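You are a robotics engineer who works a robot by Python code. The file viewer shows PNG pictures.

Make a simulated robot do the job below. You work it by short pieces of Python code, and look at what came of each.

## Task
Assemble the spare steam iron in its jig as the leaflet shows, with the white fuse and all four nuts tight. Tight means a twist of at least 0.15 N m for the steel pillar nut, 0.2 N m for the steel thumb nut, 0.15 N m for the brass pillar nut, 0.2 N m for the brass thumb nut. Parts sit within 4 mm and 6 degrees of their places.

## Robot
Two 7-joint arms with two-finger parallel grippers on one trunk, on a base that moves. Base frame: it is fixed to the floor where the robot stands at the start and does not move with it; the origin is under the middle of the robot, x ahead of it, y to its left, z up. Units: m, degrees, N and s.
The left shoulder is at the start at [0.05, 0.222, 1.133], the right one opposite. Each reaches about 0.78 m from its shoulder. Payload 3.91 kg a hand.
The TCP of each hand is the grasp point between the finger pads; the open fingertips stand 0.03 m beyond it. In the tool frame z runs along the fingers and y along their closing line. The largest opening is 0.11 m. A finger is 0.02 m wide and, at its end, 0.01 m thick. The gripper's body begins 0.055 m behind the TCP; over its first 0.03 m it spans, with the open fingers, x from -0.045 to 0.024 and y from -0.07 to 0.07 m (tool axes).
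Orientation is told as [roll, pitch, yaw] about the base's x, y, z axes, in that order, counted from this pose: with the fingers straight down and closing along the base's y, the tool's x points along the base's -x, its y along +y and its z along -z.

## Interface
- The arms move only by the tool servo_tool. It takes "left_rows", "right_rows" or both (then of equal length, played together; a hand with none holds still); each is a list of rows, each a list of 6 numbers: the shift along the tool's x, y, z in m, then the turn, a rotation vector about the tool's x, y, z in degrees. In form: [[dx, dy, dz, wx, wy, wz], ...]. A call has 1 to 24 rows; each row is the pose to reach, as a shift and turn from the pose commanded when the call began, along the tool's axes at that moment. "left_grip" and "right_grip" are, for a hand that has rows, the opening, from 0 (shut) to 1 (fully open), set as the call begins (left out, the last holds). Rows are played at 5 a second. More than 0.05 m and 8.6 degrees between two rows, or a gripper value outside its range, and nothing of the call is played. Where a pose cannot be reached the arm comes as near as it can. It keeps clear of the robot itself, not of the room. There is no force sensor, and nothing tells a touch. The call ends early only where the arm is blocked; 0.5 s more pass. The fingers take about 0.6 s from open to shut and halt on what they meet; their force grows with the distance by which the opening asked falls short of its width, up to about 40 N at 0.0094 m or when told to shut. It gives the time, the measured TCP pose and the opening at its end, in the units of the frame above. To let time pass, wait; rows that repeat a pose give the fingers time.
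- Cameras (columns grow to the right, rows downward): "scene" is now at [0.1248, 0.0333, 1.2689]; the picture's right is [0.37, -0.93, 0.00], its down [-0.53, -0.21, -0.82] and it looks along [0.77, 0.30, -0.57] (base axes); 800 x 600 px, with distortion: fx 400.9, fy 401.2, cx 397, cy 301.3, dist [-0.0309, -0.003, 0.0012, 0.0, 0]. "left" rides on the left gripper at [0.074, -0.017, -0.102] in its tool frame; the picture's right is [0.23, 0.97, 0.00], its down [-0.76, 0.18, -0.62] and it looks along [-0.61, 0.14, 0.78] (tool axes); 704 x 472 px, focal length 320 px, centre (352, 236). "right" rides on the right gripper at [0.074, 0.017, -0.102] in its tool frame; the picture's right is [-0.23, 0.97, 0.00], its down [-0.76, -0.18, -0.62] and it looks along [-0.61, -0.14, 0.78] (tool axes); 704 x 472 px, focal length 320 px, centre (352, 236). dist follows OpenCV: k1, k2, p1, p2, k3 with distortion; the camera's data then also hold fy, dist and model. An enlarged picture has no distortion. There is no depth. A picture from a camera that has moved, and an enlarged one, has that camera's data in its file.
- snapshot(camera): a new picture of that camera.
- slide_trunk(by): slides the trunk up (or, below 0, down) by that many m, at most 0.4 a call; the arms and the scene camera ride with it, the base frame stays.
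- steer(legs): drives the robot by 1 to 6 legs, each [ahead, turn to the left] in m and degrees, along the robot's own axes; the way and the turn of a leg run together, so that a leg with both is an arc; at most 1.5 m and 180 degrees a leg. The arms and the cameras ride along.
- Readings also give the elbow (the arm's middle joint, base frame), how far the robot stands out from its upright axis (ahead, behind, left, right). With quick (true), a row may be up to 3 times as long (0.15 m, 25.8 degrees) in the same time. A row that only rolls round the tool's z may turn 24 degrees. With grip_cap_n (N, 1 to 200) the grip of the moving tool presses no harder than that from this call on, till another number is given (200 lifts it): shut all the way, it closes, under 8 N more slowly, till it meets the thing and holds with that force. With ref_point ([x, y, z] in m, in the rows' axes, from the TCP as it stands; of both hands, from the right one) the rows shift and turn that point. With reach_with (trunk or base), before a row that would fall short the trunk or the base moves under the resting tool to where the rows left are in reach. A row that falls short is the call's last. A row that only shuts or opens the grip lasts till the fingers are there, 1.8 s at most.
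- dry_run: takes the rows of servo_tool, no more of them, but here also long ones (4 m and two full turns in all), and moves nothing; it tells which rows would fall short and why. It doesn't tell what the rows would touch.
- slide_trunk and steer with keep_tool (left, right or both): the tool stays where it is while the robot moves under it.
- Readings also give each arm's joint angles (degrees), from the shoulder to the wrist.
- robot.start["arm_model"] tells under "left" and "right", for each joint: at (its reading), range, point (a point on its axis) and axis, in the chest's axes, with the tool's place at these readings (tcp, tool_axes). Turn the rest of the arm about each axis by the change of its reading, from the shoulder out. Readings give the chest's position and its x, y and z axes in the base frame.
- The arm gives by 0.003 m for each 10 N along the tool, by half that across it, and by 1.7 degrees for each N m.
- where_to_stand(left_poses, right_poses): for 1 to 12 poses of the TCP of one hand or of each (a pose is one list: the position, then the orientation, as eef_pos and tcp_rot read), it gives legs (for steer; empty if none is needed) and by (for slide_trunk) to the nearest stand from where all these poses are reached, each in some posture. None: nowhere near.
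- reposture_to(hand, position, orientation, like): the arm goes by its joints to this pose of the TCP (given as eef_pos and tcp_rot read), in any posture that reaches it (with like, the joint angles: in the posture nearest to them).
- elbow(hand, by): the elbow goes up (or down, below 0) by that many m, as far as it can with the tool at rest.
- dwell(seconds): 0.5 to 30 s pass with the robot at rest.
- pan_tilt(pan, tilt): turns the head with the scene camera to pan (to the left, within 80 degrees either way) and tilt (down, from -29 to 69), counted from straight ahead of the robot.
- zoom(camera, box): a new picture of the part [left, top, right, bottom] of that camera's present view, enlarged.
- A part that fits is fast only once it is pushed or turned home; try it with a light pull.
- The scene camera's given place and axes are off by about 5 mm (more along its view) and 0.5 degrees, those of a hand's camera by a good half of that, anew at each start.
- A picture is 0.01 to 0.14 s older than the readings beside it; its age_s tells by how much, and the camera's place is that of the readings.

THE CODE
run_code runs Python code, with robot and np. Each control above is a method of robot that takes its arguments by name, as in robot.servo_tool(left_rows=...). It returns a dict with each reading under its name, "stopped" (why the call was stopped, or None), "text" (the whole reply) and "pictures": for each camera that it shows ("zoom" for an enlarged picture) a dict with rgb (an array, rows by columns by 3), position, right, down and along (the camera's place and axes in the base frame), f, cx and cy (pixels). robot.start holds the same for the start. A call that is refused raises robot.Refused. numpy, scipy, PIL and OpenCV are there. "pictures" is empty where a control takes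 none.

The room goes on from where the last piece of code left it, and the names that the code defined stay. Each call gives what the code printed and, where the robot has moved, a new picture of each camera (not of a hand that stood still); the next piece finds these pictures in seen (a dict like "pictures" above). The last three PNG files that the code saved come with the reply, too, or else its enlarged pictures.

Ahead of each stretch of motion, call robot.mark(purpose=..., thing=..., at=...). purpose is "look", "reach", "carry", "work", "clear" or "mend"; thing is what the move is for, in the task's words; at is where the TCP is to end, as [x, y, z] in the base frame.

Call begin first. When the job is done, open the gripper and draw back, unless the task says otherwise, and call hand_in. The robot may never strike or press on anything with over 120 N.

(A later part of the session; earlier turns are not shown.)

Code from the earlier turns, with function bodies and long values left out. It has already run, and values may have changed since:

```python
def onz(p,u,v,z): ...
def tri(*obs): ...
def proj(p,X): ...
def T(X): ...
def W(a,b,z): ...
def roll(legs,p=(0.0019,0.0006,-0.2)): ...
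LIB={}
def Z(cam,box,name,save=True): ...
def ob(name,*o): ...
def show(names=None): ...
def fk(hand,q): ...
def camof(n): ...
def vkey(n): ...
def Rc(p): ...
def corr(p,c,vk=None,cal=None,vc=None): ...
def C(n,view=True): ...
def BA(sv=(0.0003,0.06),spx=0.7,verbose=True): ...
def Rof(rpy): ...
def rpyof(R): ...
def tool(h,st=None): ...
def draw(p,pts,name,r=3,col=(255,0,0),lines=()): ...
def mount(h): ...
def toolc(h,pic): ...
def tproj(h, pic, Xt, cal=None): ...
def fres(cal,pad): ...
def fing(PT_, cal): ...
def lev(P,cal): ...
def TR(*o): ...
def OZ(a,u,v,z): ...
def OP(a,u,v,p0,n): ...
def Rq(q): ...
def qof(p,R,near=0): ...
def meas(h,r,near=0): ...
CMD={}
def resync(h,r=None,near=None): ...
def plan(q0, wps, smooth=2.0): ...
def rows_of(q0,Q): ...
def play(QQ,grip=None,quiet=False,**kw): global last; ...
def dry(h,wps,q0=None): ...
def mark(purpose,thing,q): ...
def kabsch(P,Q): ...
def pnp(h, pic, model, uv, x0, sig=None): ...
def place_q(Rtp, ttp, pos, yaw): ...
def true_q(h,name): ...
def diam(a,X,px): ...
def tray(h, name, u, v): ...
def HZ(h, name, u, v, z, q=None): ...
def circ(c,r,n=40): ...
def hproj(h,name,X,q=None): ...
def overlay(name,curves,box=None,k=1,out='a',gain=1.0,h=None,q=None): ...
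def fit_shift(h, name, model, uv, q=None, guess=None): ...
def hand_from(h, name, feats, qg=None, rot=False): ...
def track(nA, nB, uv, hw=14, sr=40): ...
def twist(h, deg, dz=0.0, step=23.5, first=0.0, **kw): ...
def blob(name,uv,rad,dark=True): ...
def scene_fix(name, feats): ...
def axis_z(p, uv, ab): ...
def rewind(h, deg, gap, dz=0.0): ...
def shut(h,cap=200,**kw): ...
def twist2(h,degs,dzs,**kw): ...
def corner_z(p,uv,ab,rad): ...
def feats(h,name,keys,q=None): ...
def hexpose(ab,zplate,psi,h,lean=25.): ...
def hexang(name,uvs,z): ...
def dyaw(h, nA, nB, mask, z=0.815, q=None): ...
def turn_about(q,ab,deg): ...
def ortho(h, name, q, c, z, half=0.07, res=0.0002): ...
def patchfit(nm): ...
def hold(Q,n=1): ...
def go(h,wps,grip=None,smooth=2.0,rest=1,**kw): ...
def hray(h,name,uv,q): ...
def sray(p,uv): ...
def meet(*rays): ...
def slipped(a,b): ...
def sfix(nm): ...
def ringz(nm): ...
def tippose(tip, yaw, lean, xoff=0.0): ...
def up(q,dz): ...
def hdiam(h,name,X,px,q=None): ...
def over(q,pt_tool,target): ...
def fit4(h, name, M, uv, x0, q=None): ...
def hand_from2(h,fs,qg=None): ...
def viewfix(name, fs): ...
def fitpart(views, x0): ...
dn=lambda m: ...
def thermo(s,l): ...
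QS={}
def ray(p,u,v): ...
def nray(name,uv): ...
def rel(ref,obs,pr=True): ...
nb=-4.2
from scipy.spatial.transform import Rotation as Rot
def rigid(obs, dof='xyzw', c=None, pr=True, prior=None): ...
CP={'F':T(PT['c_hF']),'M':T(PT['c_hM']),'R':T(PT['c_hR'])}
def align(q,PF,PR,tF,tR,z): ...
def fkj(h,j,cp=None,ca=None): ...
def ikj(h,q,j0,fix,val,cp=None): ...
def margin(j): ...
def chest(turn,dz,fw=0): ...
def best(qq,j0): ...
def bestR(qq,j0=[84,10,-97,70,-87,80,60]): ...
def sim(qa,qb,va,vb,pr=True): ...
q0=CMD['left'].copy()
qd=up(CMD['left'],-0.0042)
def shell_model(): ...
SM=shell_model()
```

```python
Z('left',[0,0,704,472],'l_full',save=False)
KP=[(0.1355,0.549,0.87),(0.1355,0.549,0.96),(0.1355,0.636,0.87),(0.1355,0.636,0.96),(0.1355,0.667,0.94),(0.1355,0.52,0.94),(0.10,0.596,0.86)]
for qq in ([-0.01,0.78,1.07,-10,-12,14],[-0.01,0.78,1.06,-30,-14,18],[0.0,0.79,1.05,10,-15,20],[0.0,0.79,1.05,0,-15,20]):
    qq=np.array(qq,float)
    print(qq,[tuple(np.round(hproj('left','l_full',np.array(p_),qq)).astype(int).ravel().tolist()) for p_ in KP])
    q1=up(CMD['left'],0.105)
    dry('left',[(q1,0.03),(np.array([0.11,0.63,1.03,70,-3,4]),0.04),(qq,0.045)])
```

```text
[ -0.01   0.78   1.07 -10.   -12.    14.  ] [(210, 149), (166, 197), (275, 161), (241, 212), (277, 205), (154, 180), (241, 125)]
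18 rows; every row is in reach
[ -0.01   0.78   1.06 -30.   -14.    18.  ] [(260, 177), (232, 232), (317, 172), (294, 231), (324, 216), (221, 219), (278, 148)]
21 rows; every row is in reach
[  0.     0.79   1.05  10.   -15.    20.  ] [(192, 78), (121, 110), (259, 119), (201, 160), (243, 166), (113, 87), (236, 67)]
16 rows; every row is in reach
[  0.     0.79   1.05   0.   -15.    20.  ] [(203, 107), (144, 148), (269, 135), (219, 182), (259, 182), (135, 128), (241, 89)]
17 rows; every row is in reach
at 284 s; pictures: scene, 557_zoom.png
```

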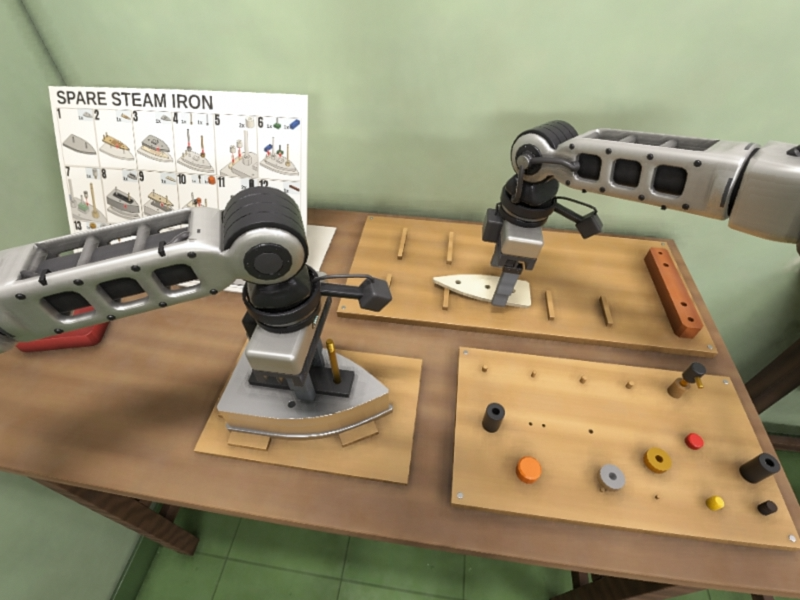

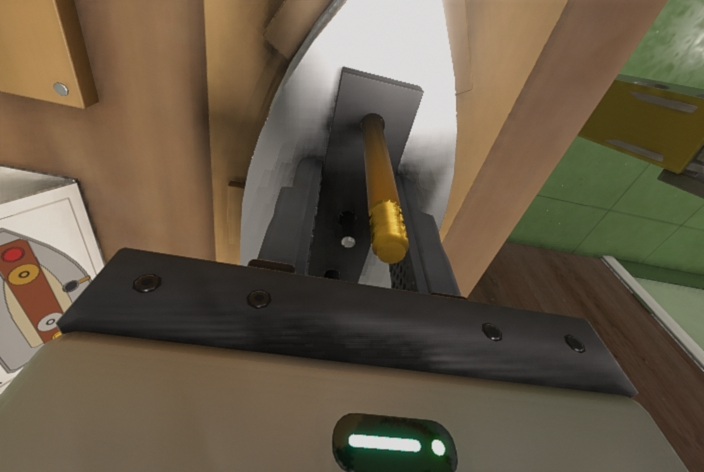

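```python
qP=np.array([0.0,0.79,1.05,14,-15,20.])
q0=CMD['left'].copy()
wl=[(up(q0,0.002),0.002),(up(q0,0.02),0.015),(up(q0,0.108),0.035),(np.array([0.11,0.63,1.035,72,-3,4]),0.04),(qP,0.045)]
QL=plan(q0,wl); print(len(QL)); print(np.round(QL[:10],3))
n_=np.array([0,np.sin(np.radians(nb)),np.cos(np.radians(nb))])
qgR=CMD['right'].copy(); qgR[:3]+=-0.0204*n_+np.array([-0.0002,0.0015,0.0009])
QR=plan(CMD['right'],[(qgR,0.006)])
QR2=np.vstack([np.repeat(CMD['right'][None],len(QL)-len(QR)-1,0),hold(QR)])
mark('clear','cover (left hand); right hand reaches for the cream plate',qP)
r=play({'left':QL,'right':QR2},grip={'left':0.042,'right':0.068},grip_cap_n=200)
Z('right',[200,60,500,300],'r_c2'); QS['r_c2']=CMD['right'].copy()
Z('scene',[210,320,410,450],'s_s9')
Z('left',[70,20,310,200],'l_s9')
```

```text
17
[[ 0.136  0.581  0.89  90.084  0.     0.   ]
 [ 0.136  0.581  0.894 90.084  0.     0.   ]
 [ 0.136  0.581  0.908 90.084  0.     0.   ]
 [ 0.136  0.581  0.934 90.084  0.     0.   ]
 [ 0.136  0.581  0.967 90.021 -0.01   0.014]
 [ 0.132  0.588  0.995 87.583 -0.415  0.553]
 [ 0.124  0.604  1.015 81.601 -1.407  1.876]
 [ 0.112  0.625  1.029 73.96  -2.724  3.632]
 [ 0.099  0.645  1.036 66.387 -4.169  5.559]
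 [ 0.085  0.666  1.038 58.866 -5.717  7.623]]
t=288.4 left cmd [  0.     0.79   1.05  14.   -15.    20.  ] err mm [2.8 0.4 0.3] deg [-0.14  0.09  0.1 ] gap 0.0418 j [70.9, 103.9, -57.8, 132.5, 116.9, -76.2, 31.6]
t=288.4 right cmd [   0.359     0.3539    0.8474 -270.        0.       -4.2   ] err mm [ 1.8 -3.2  0.6] deg [-0.2   0.09 -0.  ] gap 0.0673 j [81.7, 29.9, -99.7, 65.9, -87.9, 71.3, 138.0]
at 288 s; pictures: scene, right, left, r_c2.png, s_s9.png, l_s9.png
```

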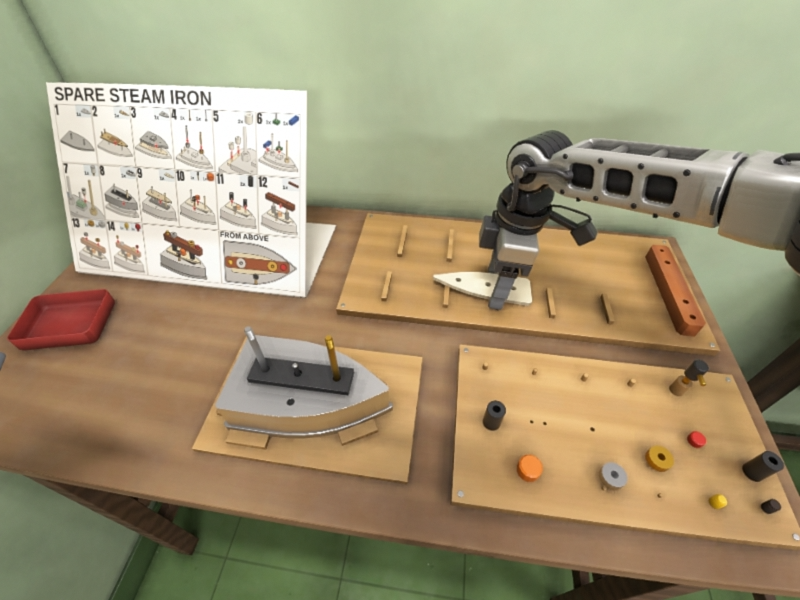

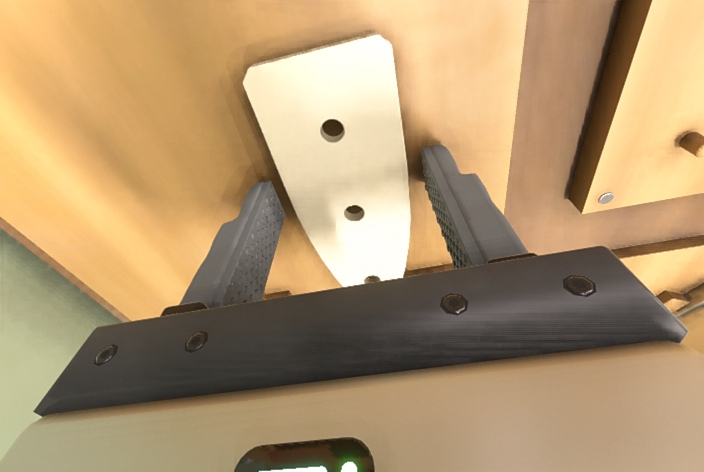

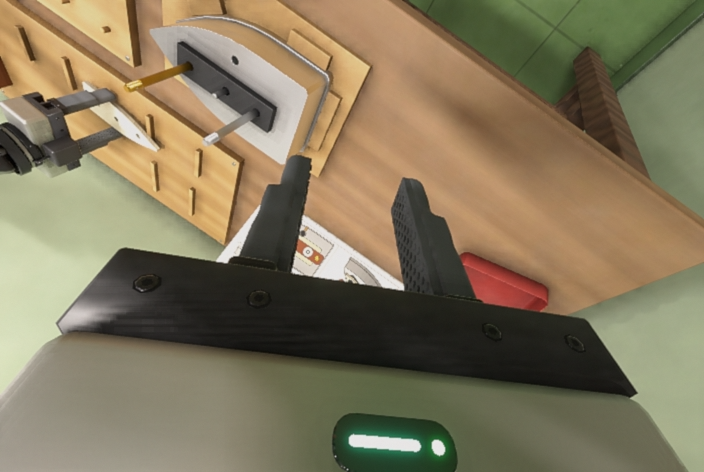

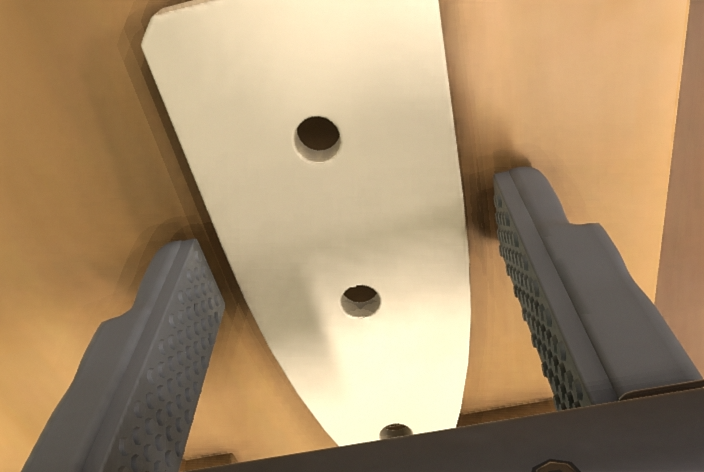

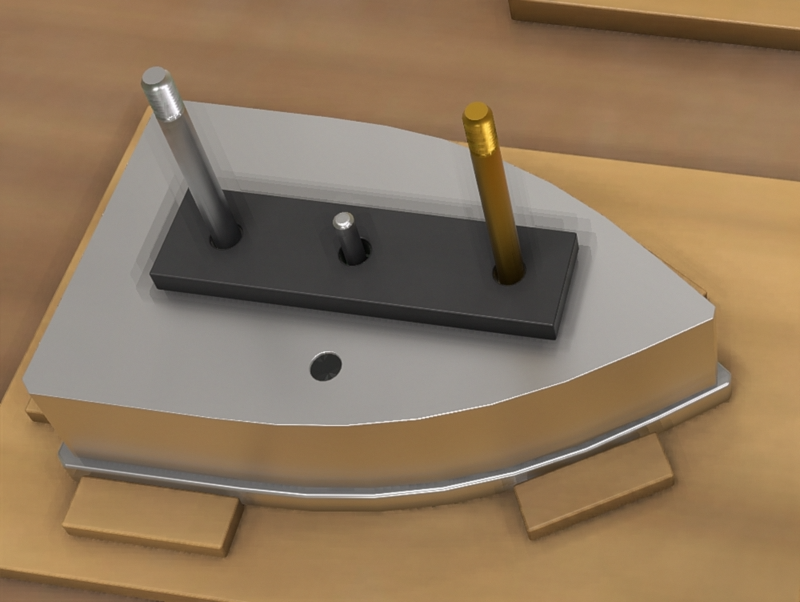

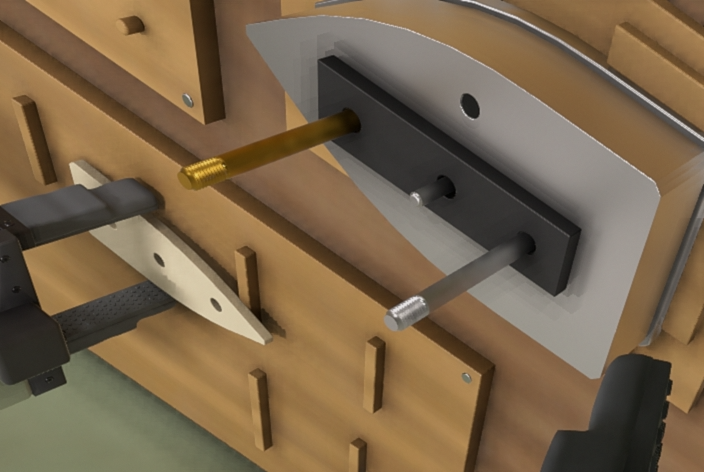

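```python
rigid([('r_c2',CP['R'],(318,139)),('r_c2',CP['M'],(361,301))],dof='xyzw',c=CP['M'])
print('R top',meet(sray(C('s_s9'),(154,75)),sray(C('l_s9'),(393,322))),'F top',meet(sray(C('s_s9'),(476,110)),sray(C('l_s9'),(186,179))))
print('spindle',meet(sray(C('s_s9'),(343,218)),sray(C('l_s9'),(416,199))),'side',meet(sray(C('s_s9'),(326,366)),sray(C('l_s9'),(470,106))))
print('bar c4',meet(sray(C('s_s9'),(555,324)),sray(C('l_s9'),(319,60))),'c1',meet(sray(C('s_s9'),(150,273)),sray(C('l_s9'),(571,230))))
mark('reach','cream plate',CMD['right'])
r=shut('right',25)
Z('right',[200,60,500,300],'r_c3'); QS['r_c3']=CMD['right'].copy()
```

```text
{'x': -0.34, 'y': 2.43, 'z': -0.82, 'w': -0.18} res [0. 0.]
R top (array([0.1363, 0.6361, 0.947 ]), 0.0005) F top (array([0.1364, 0.5489, 0.9474]), 0.0002)
spindle (array([0.1359, 0.5962, 0.8876]), 0.0003) side (array([0.1035, 0.5962, 0.8604]), 0.0007)
bar c4 (array([0.1216, 0.5322, 0.8683]), 0.0005) c1 (array([0.12  , 0.6537, 0.8686]), 0.0005)
t=289.4 right cmd [   0.359     0.3539    0.8474 -270.        0.       -4.2   ] err mm [ 1.5 -3.3  0.5] deg [-0.2   0.09 -0.  ] gap 0.053 j [81.7, 29.9, -99.7, 65.9, -87.9, 71.3, 138.0]
at 289 s; pictures: scene, right, r_c3.png
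```

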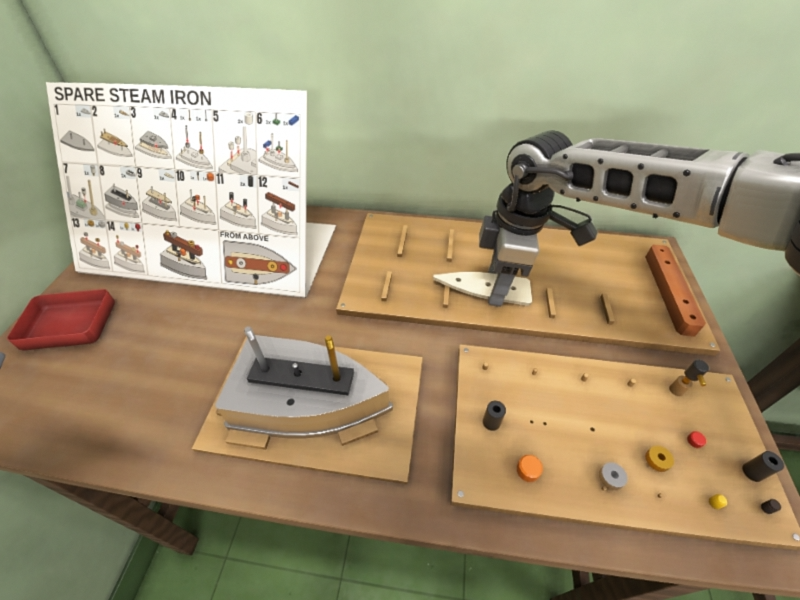

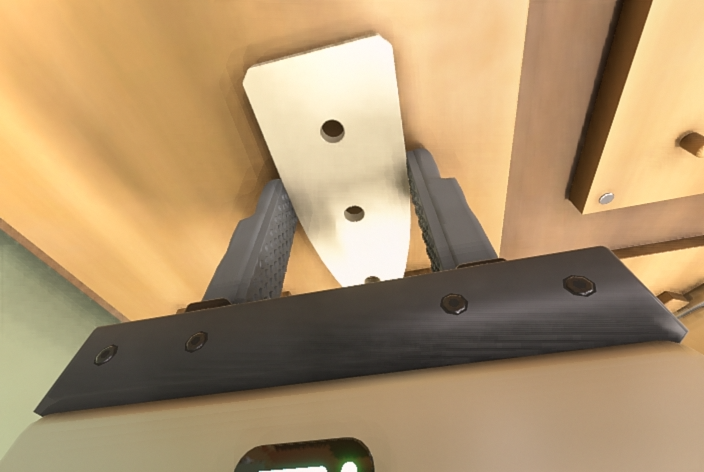

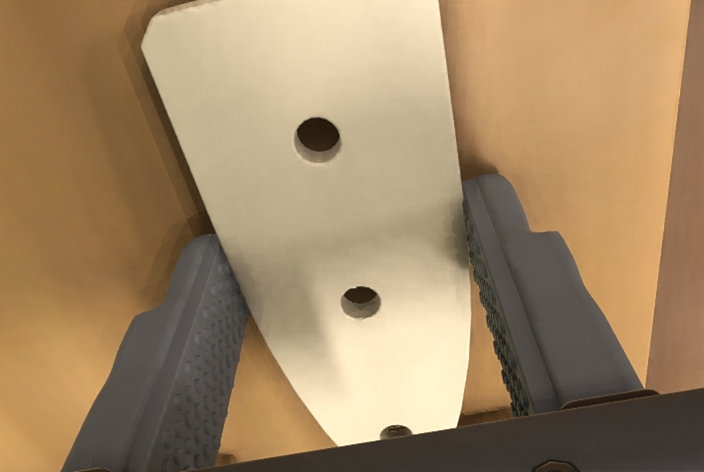

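```python
x_,tf=rigid([('r_c3',CP['R'],(318,140)),('r_c3',CP['M'],(361,302))],dof='xyzw',c=CP['M'])
qg=CMD['right'].copy(); Rg=Rq(qg)
CPt={k:Rg.T@(tf(v)-qg[:3]) for k,v in CP.items()}; print({k:np.round(v*1e3,1) for k,v in CPt.items()})
pF=np.array([0.1356,0.5490]); pR=np.array([0.1357,0.6360])
qh=align(np.array([0.135,0.61,0.98,-90,0,0]),CPt['F'],CPt['R'],pF,pR,0.9585); print(qh)
q1=up(qg,0.02); q2=np.array([0.335,0.37,0.95,-235,0,-2]); q3=np.array([0.20,0.54,1.005,-135,0,0]); q4=up(qh,0.018); q4[3]-=4
wps=[(q1,0.012),(q2,0.03),(q3,0.04),(q4,0.03),(qh,0.008)]
Q=plan(qg,wps); print(len(Q))
for q_ in Q[::2]: print(np.round(q_[:4],3),np.round(q_[:3]+Rq(q_)@np.array([-0.11,0,0.028]),3))
dry('right',wps)
```

```text
{'x': -0.31, 'y': 2.52, 'z': -0.55, 'w': -0.19} res [0. 0.]
{'F': array([-59. ,  -0.4,  23.5]), 'M': array([-12.1,   0.1,  23.2]), 'R': array([28. ,  0.3, 23.4])}
[  0.1356   0.608    0.982  -89.59     0.       0.    ]
28
[   0.359    0.354    0.85  -270.   ] [0.359 0.466 0.831]
[   0.357    0.355    0.874 -266.588] [0.35  0.467 0.853]
[   0.346    0.362    0.911 -251.721] [0.312 0.468 0.888]
[   0.334    0.372    0.945 -235.677] [0.272 0.464 0.92 ]
[   0.314    0.396    0.958 -219.612] [0.229 0.467 0.933]
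[   0.293    0.423    0.967 -203.543] [0.192 0.468 0.94 ]
[   0.271    0.451    0.976 -187.474] [0.162 0.466 0.948]
[   0.249    0.478    0.985 -171.404] [0.14  0.462 0.957]
[   0.227    0.505    0.994 -155.335] [0.127 0.46  0.965]
[   0.206    0.533    1.002 -139.266] [0.122 0.461 0.974]
[   0.182    0.559    1.004 -123.194] [0.121 0.467 0.976]
[   0.157    0.586    1.002 -107.121] [0.124 0.481 0.974]
[  0.137   0.606   0.997 -93.874] [0.13  0.497 0.969]
[  0.136   0.608   0.984 -90.039] [0.136 0.498 0.956]
28 rows; right hand would fall short: row 24 (row 24: the arm would meet the robot's body; short by 0.001 m and 170.0 degrees; another posture of the arm reaches the last pose; with reach_with the robot looks for a place from which the rows are in reach)
at 289 s; pictures: scene
```

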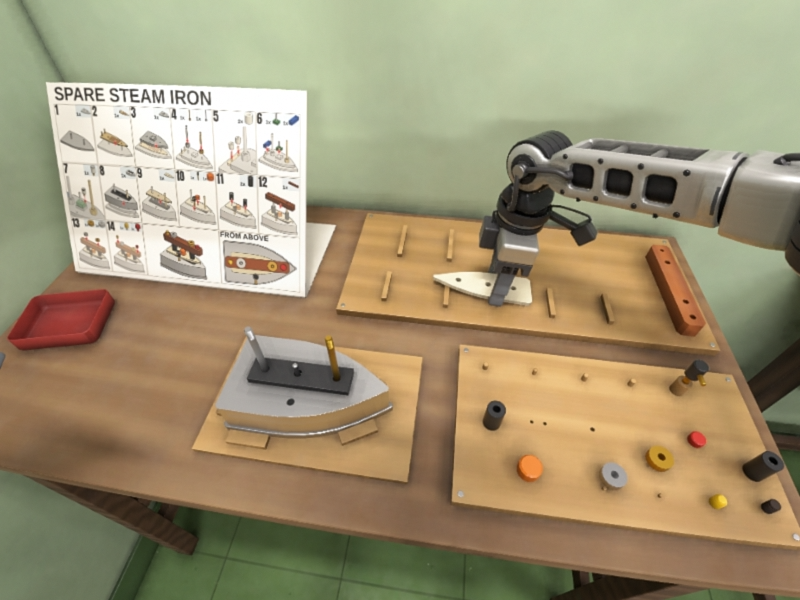

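```python
dry('right',[(q1,0.012),(q2,0.03),(q3,0.04),(Q[23],0.03)])
mark('carry','cream plate',qh)
r=play({'right':Q[:24]})
r=play({'right':hold(Q[24:])})
Z('right',[200,60,500,300],'r_c4'); QS['r_c4']=CMD['right'].copy()
Z('scene',[210,280,410,430],'s_c4')
Z('left',[70,20,310,200],'l_c4')
```

```text
25 rows; every row is in reach
t=294.7 right cmd [  0.1446   0.5985   1.0004 -99.3052   0.       0.    ] err mm [-0.3 -1.1  0. ] deg [ 0.11 -0.08  0.11] gap 0.053 j [95.7, -2.7, -90.2, 81.9, -84.3, 90.4, 15.9]
t=295.8 right cmd [  0.1356   0.608    0.982  -89.59     0.       0.    ] err mm [ 2.8 -2.9 -1. ] deg [-0.11 -0.    0.2 ] gap 0.053 j [93.8, -4.5, -91.5, 81.4, -86.0, 88.9, 7.4]
at 296 s; pictures: scene, right, r_c4.png, s_c4.png, l_c4.png
```

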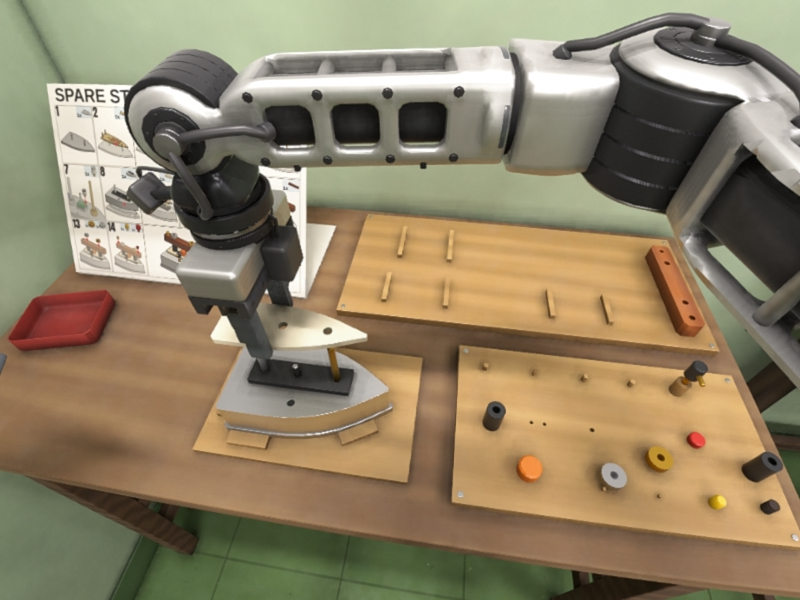

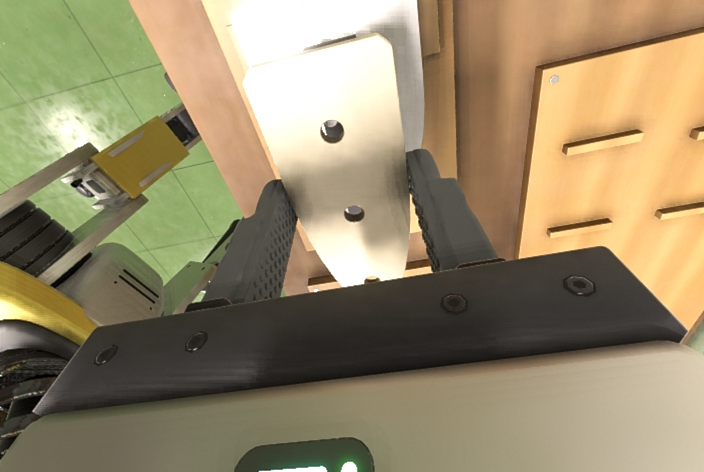

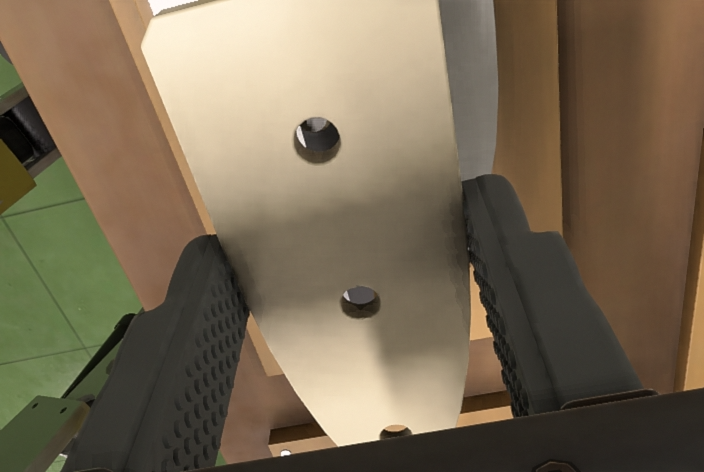

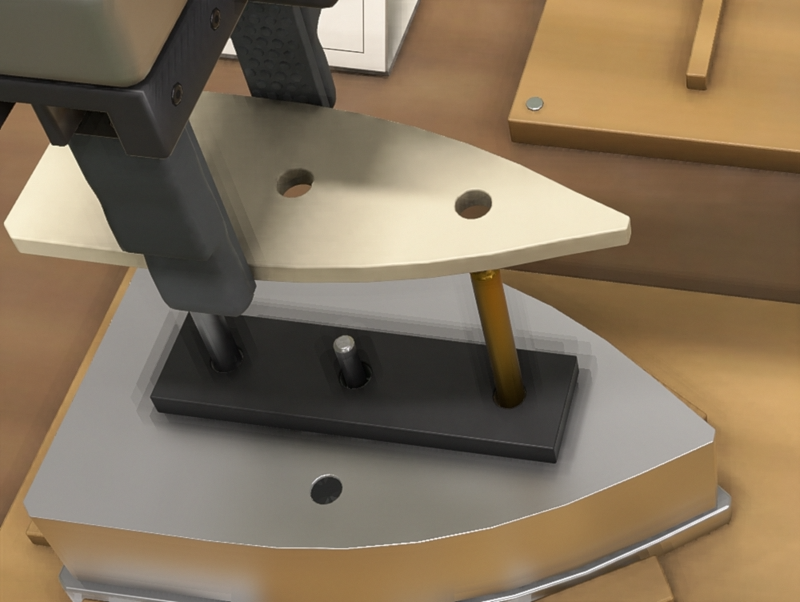

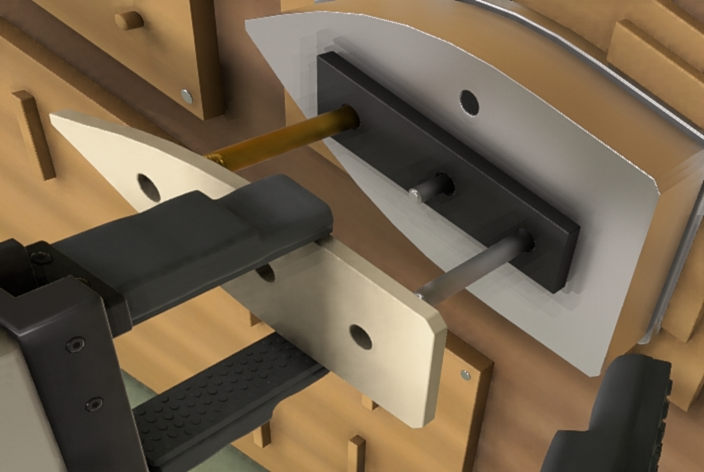

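```python
SHF={}
def nray(name,uv):
    if name[0]=='r': o,d=hray('right',name,uv,QS.get(name,CMD['right']))
    elif name[0]=='l' and name in QS: o,d=hray('left',name,uv,QS[name])
    else: o,d=sray(C(name),uv)
    return o+SHF.get(name,0),d/np.linalg.norm(d)
def fixc(name,fs):
    SHF.pop(name,None); A=np.eye(3)*0.02;b=np.zeros(3);L=[]
    for X,uv in fs:
        X=REF[X] if isinstance(X,str) else np.array(X); o,d=nray(name,uv); P=np.eye(3)-np.outer(d,d); A+=P; b+=P@(X-o); L.append((P,X-o))
    s=np.linalg.solve(A,b); SHF[name]=s
    print(name,'shift',np.round(s*1e3,1),'res',[round(float(np.linalg.norm(P@(v-s))*1e3),2) for P,v in L])
def tri2(*obs): return meet(*[nray(n,uv) for n,uv in obs])
REF={'R':tri2(('s_s9',(154,75)),('l_s9',(393,322)))[0],'F':tri2(('s_s9',(476,110)),('l_s9',(186,179)))[0],'sp':tri2(('s_s9',(343,218)),('l_s9',(416,199)))[0],'side':tri2(('s_s9',(326,366)),('l_s9',(470,106)))[0],
 'c4':tri2(('s_s9',(555,324)),('l_s9',(319,60)))[0],'c1':tri2(('s_s9',(150,273)),('l_s9',(571,230)))[0]}
fixc('s_c4',[('side',(326,490)),('sp',(344,341)),('c4',(556,447)),('c1',(151,397))])
fixc('l_c4',[('side',(469,102)),('sp',(414,196)),('c4',(318,56)),('c1',(569,227))])
q=CMD['right']; CW={k:q[:3]+Rq(q)@v for k,v in CPt.items()}
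x_,tf=rigid([('s_c4',CW['F'],(474,204)),('s_c4',CW['M'],(295,183)),('l_c4',CW['F'],(148,187)),('l_c4',CW['R'],(360,337))],c=q[:3],dof='xyzwu')
print('F',np.round((tf(CW['F'])-REF['F'])*1e3,1),'R',np.round((tf(CW['R'])-REF['R'])*1e3,1))
print(tri2(('s_c4',(474,204)),('l_c4',(148,187))),REF['F'])
```

```text
s_c4 shift [ 1.1  0.6 -0.8] res [0.57, 0.1, 0.13, 0.6]
l_c4 shift [-0.1  1.   0.8] res [0.18, 0.36, 0.16, 0.65]
{'x': 1.56, 'y': -0.98, 'z': 2.16, 'w': -0.77, 'u': 0.15} res [0.28 1.07 0.75 0.6 ]
F [-0.1 -0.9 13.1] R [ 1.3 -1.  13.8]
(array([0.1366, 0.548 , 0.9606]), 0.0005) [0.1364 0.5489 0.9474]
at 296 s; pictures: none, as the robot has not moved
```

```python
Z('left',[90,55,240,175],'l_c5')
Z('scene',[265,305,375,387],'s_c5')
Z('right',[307,111,357,151],'r_c5'); QS['r_c5']=CMD['right'].copy()
```

```text
at 296 s; pictures: l_c5.png, s_c5.png, r_c5.png
```

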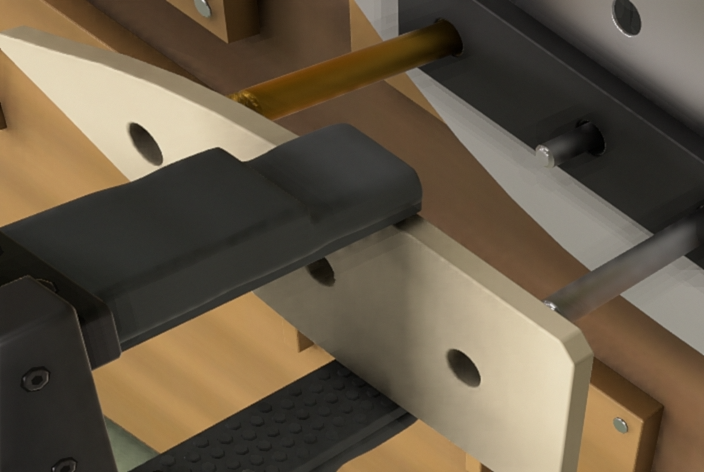

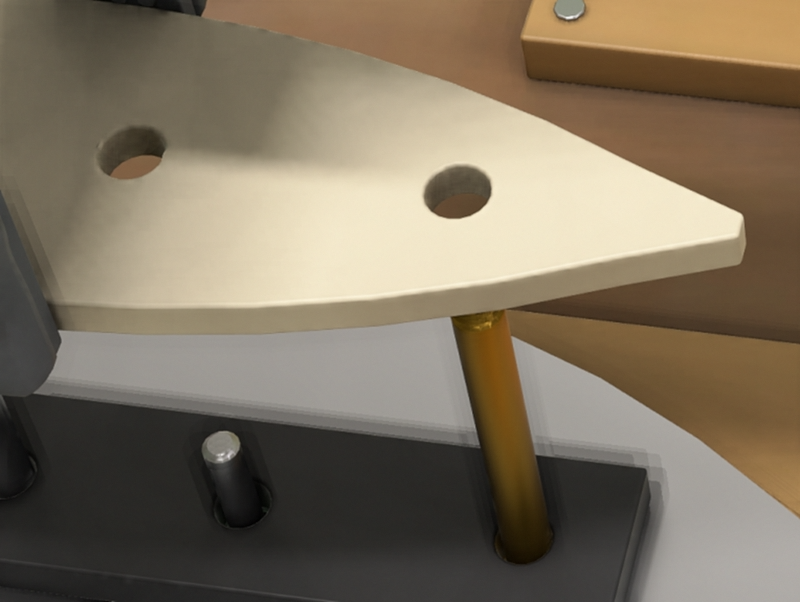

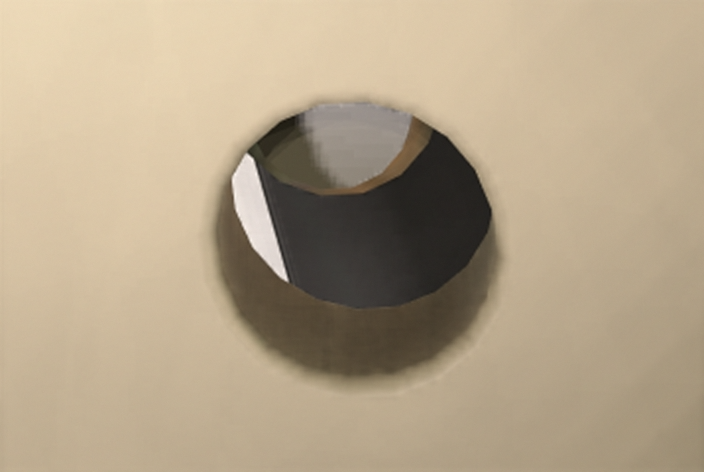

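```python
SHF['l_c5']=SHF['l_c4']; SHF['s_c5']=SHF['s_c4']
fixc('l_c5',[('side',(626,17)),('sp',(544,155))]); fixc('s_c5',[('sp',(222,445)),('c4',(0,0))][:1])
x_,tf=rigid([('s_c5',CW['F'],(458,191)),('s_c5',CW['M'],(132,152)),('l_c5',CW['F'],(145,143)),('l_c5',CW['R'],(464,368))],c=q[:3],dof='xyzwu')
print('F',np.round((tf(CW['F'])-REF['F'])*1e3,1),'R',np.round((tf(CW['R'])-REF['R'])*1e3,1))
fixc('r_c5',[('R',(332,99))])
for dz in (0.012,0.013,0.014):
    o,d=nray('r_c5',(357,243)); X=o+d*(REF['R'][2]+dz-o[2])/d[2]; print(dz,np.round((X-REF['R'])*1e3,1))
```

```text
l_c5 shift [-0.4  1.   0.8] res [0.3, 0.31]
s_c5 shift [0.7 0.4 0.6] res [0.02]
{'x': 1.7, 'y': -0.7, 'z': 2.16, 'w': -0.75, 'u': -0.15} res [0.08 0.48 0.17 0.28]
F [ 0.1 -0.7 13.4] R [ 1.4 -0.8 13.6]
r_c5 shift [ 1.9 -1.   0. ] res [0.04]
0.012 [ 1.2 -1.1 12. ]
0.013 [ 1.3 -0.7 13. ]
0.014 [ 1.5 -0.4 14. ]
at 296 s; pictures: none, as the robot has not moved
```

```python
q0=CMD['right'].copy(); q0[0]-=0.0009; q0[1]+=0.0006; q0[3]+=0.8
qd=up(q0,-0.014)
mark('carry','cream plate',qd)
r=go('right',[(up(q0,-0.003),0.003),(qd,0.004)],rest=1,smooth=0.5)
Z('right',[200,60,500,300],'r_c6'); QS['r_c6']=CMD['right'].copy()
Z('scene',[265,305,375,387],'s_c6')
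```

```text
t=297.0 right cmd [  0.1347   0.6086   0.968  -88.79     0.       0.    ] err mm [ 0.7 -0.6 -0.2] deg [-0.31 -0.    0.2 ] gap 0.053 j [92.5, -4.8, -92.8, 81.2, -87.1, 87.6, 7.0]
at 297 s; pictures: scene, right, r_c6.png, s_c6.png
```

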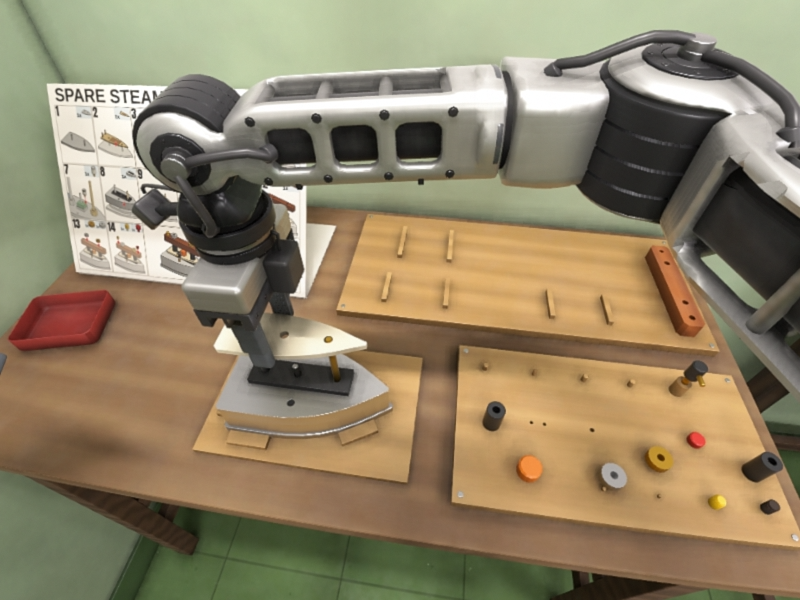

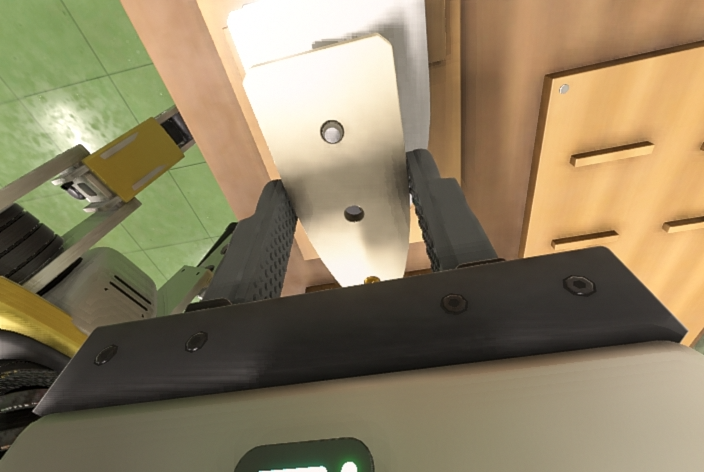

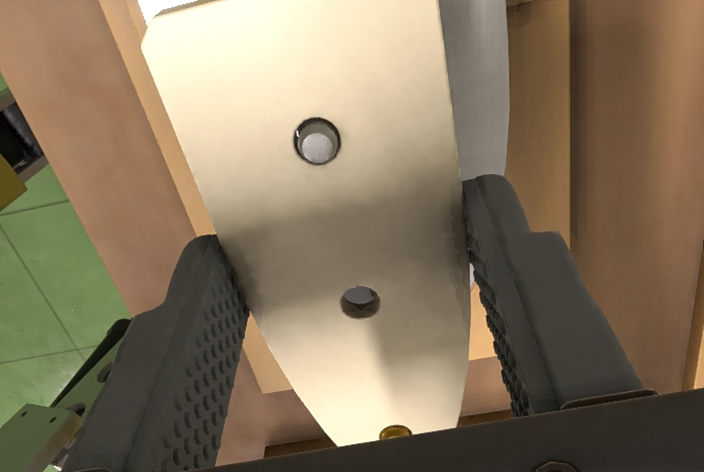

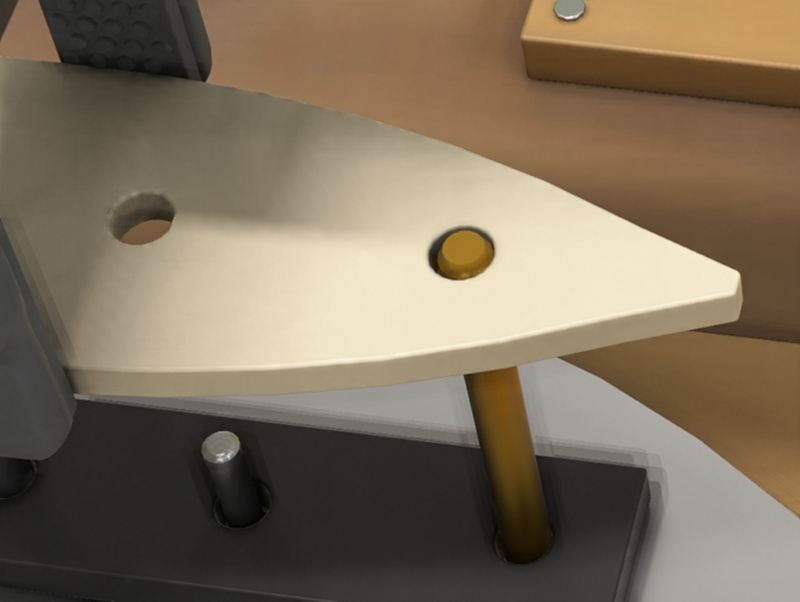

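```python
q0=CMD['right'].copy(); qd=q0.copy(); qd[2]=0.8958; qd[1]-=0.0002
mark('carry','cream plate',qd)
r=go('right',[(up(qd,0.022),0.014),(up(qd,0.004),0.007),(qd,0.003)],rest=1)
Z('right',[200,60,500,300],'r_c7'); QS['r_c7']=CMD['right'].copy()
Z('scene',[210,320,410,450],'s_c7')
Z('left',[70,20,310,200],'l_c7')
```

```text
t=299.3 right cmd [  0.1347   0.6084   0.8958 -88.79     0.       0.    ] err mm [ 0.6 -1.8  2.7] deg [-0.31 -0.1   0.1 ] gap 0.053 j [85.9, -5.5, -98.6, 79.7, -92.7, 81.3, 6.8]
at 299 s; pictures: scene, right, r_c7.png, s_c7.png, l_c7.png
```

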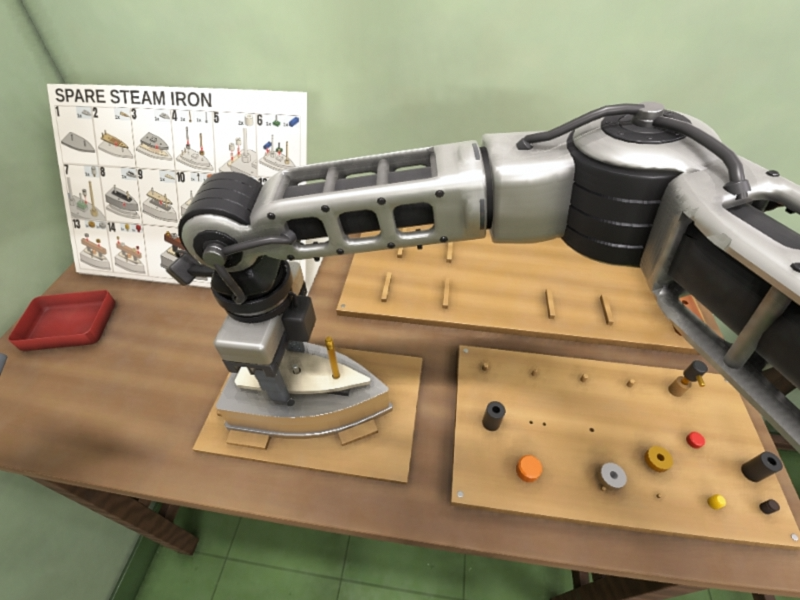

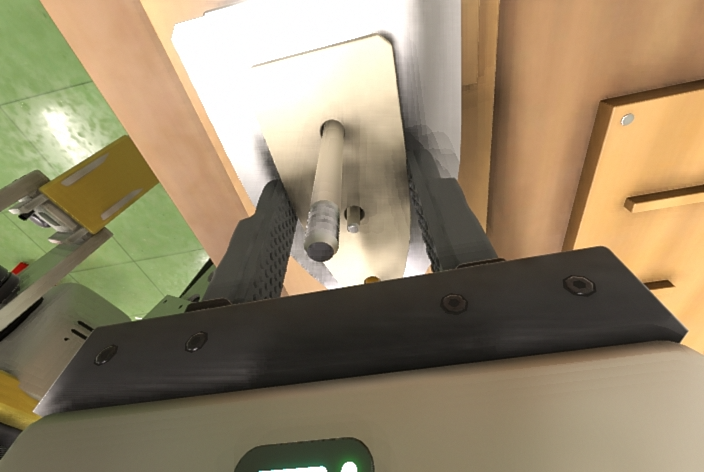

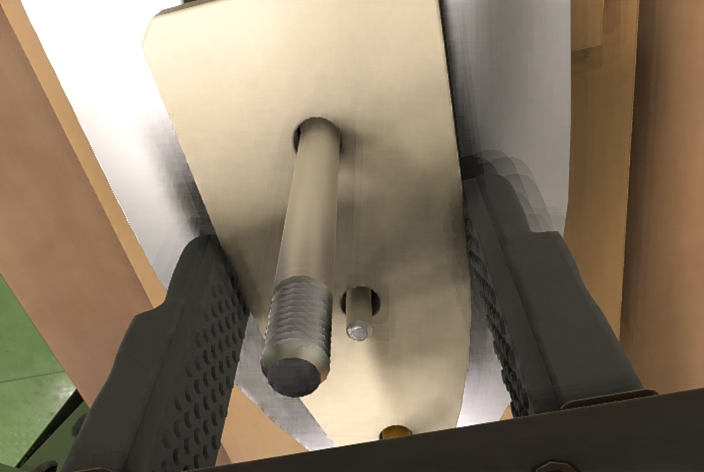

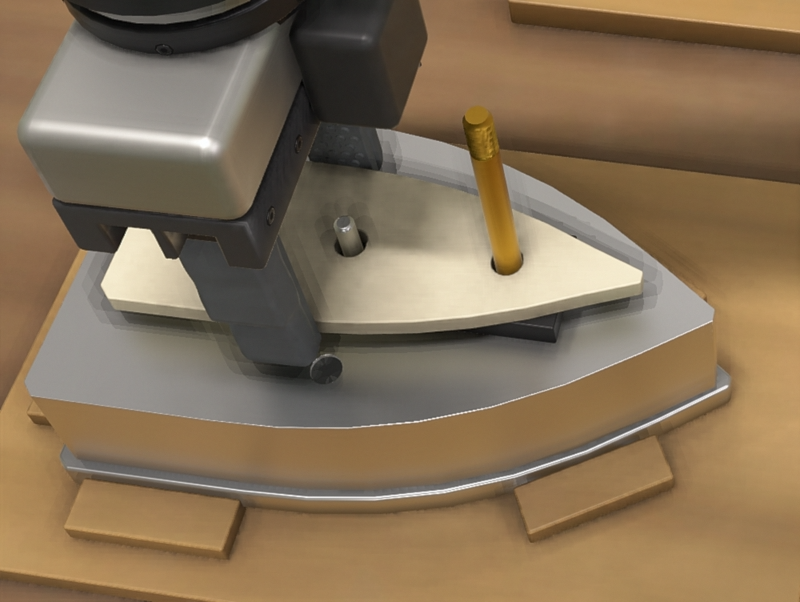

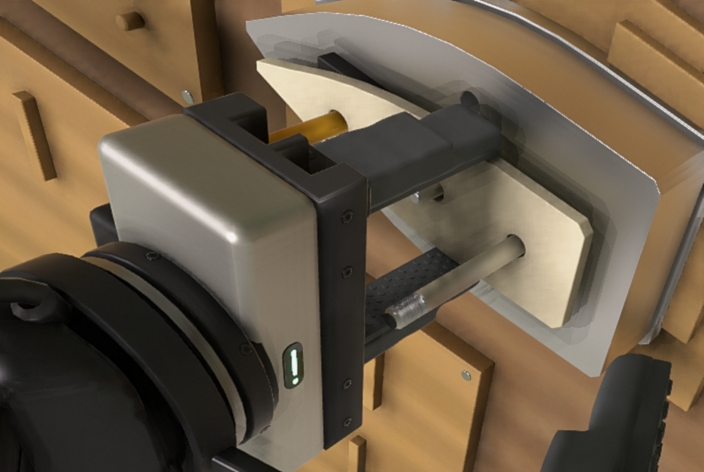

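```python
fixc('s_c7',[('F',(476,114)),('side',(327,369)),('sp',(344,221))]); fixc('l_c7',[('R',(392,319)),('side',(469,102))][:1])
print('tip',tri2(('s_c7',(641,274)),('l_c7',(257,63))),'rear near',tri2(('s_c7',(101,287)),('l_c7',(585,228))))
Z('scene',[660,350,730,405],'s_v0')
print([k for k in LIB if not k[0] in 'slr' or 'leaf' in k or k.startswith('s_l')])
import os; print([f for f in os.listdir('.') if f.endswith('png')][:200])
```

```text
s_c7 shift [ 0.9  0.4 -0.5] res [0.14, 0.27, 0.19]
l_c7 shift [ 0.4  0.6 -0. ] res [0.01]
tip (array([0.1366, 0.5095, 0.8764]), 0.0007) rear near (array([0.1107, 0.663 , 0.8755]), 0.001)
['f0', 'f1', 'f2', 'f3', 'f4', 'g0', 'g1', 'g2', 'g3', 's_l7']
['r45_s.png', 'r42_p.png', 's_f3.png', 's2_elem.png', 's15_jig.png', 'r_f5.png', 's45_z.png', 'r22_p.png', 'r34_p.png', 'r6_elem.png', 'r35_p.png', 's_shell.png', 'r9_elem.png', 'r63_b.png', 's67_t.png', 'r21_p.png', 'l_s4.png', 'r_c4.png', 'lf3.png', 's48_z.png', 'f3.png', 's3_elem.png', 'r55_b.png', 'r16_p.png', 's_b1d.png', 's_b1c.png', 's_f4.png', 'r7_st.png', 'r36_p.png', 's58_b.png', 'r58_b.png', 'lf5.png', 'r2_fB.png', 'r7_elem.png', 'lf6.png', 'r15_pl.png', 'l66_jig.png', 's_all.png', 'lf9.png', 's_c7.png', 's50_z.png', 'r14_pl.png', 's26_z.png', 'cmp.png', 'l69_t.png', 's_b1b.png', 's_b1a.png', 'r25_p.png', 'r39_p.png', 's_c4.png', 's66_t.png', 'r62_b.png', 's_f6.png', 'l_shell.png', 's5_elem.png', 's14_jig.png', 'r_c6.png', 's54_jig.png', 'l_jig.png', 'l_f4.png', 'lf4.png', 'l_f3.png', 'a.png', 's_f5.png', 's16_jig.png', 's56_b.png', 'l_b1.png', 's28_z.png', 's70_t.png', 's_s1.png', 'l_all.png', 's2_plates.png', 'l_s4z.png', 's_j0.png', 's_cp.png', 's_s5.png', 'lf7.png', 's_jig.png', 'r_f0.png', 's71_t.png', 'r16_jig.png', 'lf8.png', 'l_j0.png', 'l_s3.png', 's_c5.png', 's_plates.png',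 's61_b.png', 'l_j1.png', 'r_b1b.png', 'l71_t.png', 'r51_p.png', 's31_z.png', 'l_s2.png', 's_s8.png', 'r2_jig.png', 'r31_p.png', 'r24_p.png', 's_s9.png', 's4_elem.png', 'r29_z.png', 'f4.png', 's_fu.png', 'r_f3.png', 'r_f2.png', 's_p0.png', 's8_jig.png', 's_c6.png', 'r_c3.png', 'r60_b.png', 'r11_pl.png', 'z3.png', 'z1.png', 'l_sh.png', 's42_jig.png', 's_s2.png', 's_l7.png', 'r70_t.png', 'l_s7.png', 'r20_p.png', 'r19_z.png', 'r23_p.png', 'l_s9.png', 's30_z.png', 's24_z.png', 's19_jig.png', 's46_z.png', 'r_f1.png', 'l2_jig.png', 'r30_z.png', 'r10_pl.png', 'r_b1a.png', 'r68_t.png', 'r50_z.png', 's3_plates.png', 's66_jig.png', 'lf1.png', 'r3_elem.png', 's_elem.png', 'r27_z.png', 'r_c2.png', 's54_b.png', 'r61_b.png', 'lf2.png', 'l70_t.png', 'r_c1.png', 'l_s6.png', 'l2_fB.png', 'r_c5.png', 's68_t.png', 's2_jig.png', 'r59_b.png', 'r41_p.png', 's69_t.png', 's65_b.png', 's_s4.png', 's33_z.png', 'r5_elem.png', 's16_pil.png', 'r28_z.png', 'r45_p.png', 'l_s5.png', 'r67_f.png', 'r48_z.png', 'r2_plates.png', 'r56_b.png', 's60_b.png', 'r67_t.png', 'r53_p.png', 'r69_t.png', 'l_s8.png', 's59_b.png', 'r8_h.png', 'l_s1.png', 's_sh.png', 'r38_p.png', 'r2_fA.png', 'r_p0.png', 'r64_b.png', 'r_f4.png', 'r33_p.png', 'r54_b.png', 'r57_b.png', 's10_jig.png', 'l_c5.png', 'l_f2.png', 'l_c4.png', 's12_jig.png', 'r12_h.png', 'r40_p.png', 'g2.png', 's22_z.png', 'f1.png', 's63_b.png', 's21_z.png', 's22_jig.png', 'z2.png', 's15_pil.png', 'r_c7.png', 's_s7.png', 's10_pl.png']
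at 299 s; pictures: s_v0.png
```

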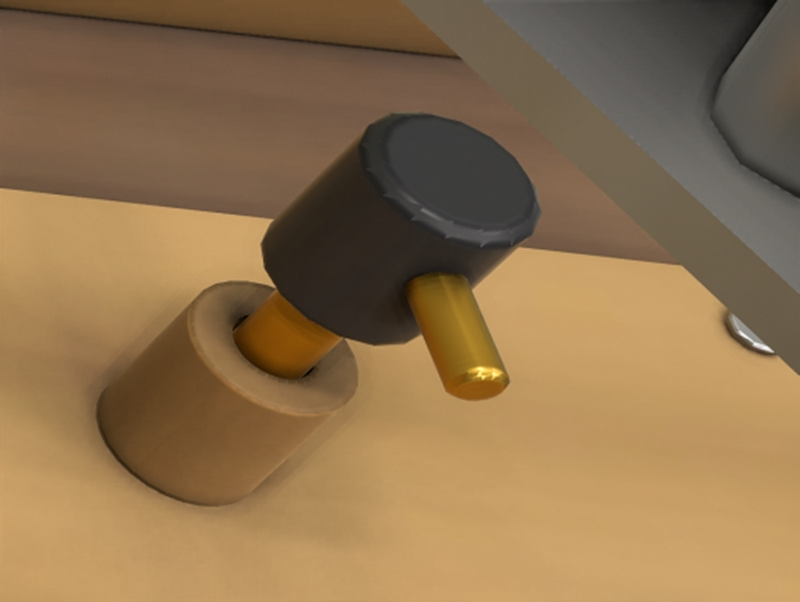

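```python
print('valve top',np.round(OZ('s_v0',457,170,0.875),4),'spout',np.round(OZ('s_v0',478,384,0.8636),4))
q0=CMD['right'].copy()
qv=np.array([0.2078,0.1208,0.875+0.03+0.008,8.7,0,0])
w1=[(up(q0,0.002),0.002),(up(q0,0.02),0.015),(np.array([0.135,0.595,0.975,-88,0,0]),0.035),(np.array([0.145,0.52,1.0,-75,0,0]),0.045)]
w2=[(up(qv,0.06)+np.array([-0.005,0.03,0,-5,0,0]),0.045),(qv,0.02)]
dry('right',w1+w2)
Q=plan(q0,w1+w2); print(len(Q)); k=int(np.argmax(Q[:,1]<0.52))+1; print(k,Q[k-1])
mark('clear','cream plate',Q[k-1])
r=play({'right':Q[:k]},grip={'right':0.066},grip_cap_n=200)
mark('reach','valve',qv)
r=play({'right':hold(Q[k:])},grip={'right':0.034})
Z('right',[252,100,452,270],'r_v1'); QS['r_v1']=CMD['right'].copy()
Z('scene',[180,185,225,232],'s_l10')
Z('scene',[150,222,305,292],'s_l15')
```

```text
valve top [0.2093 0.1201 0.875 ] spout [0.189  0.1189 0.8636]
21 rows; every row is in reach
21
7 [  0.1462   0.5136   0.9965 -73.3411   0.       0.    ]
t=301.4 right cmd [  0.1462   0.5136   0.9965 -73.3411   0.       0.    ] err mm [ 0.   0.8 -0.4] deg [-0.06 -0.26 -0.18] gap 0.0663 j [95.3, 13.7, -90.0, 101.1, -85.0, 90.1, -7.4]
t=304.7 right cmd [0.2078 0.1208 0.913  8.7    0.     0.    ] err mm [-1.  -2.1  0.1] deg [-0.4  -0.17 -0.23] gap 0.0344 j [81.0, 84.0, -92.2, 114.8, -95.6, 80.1, -145.1]
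at 305 s; pictures: scene, right, r_v1.png, s_l10.png, s_l15.png
```

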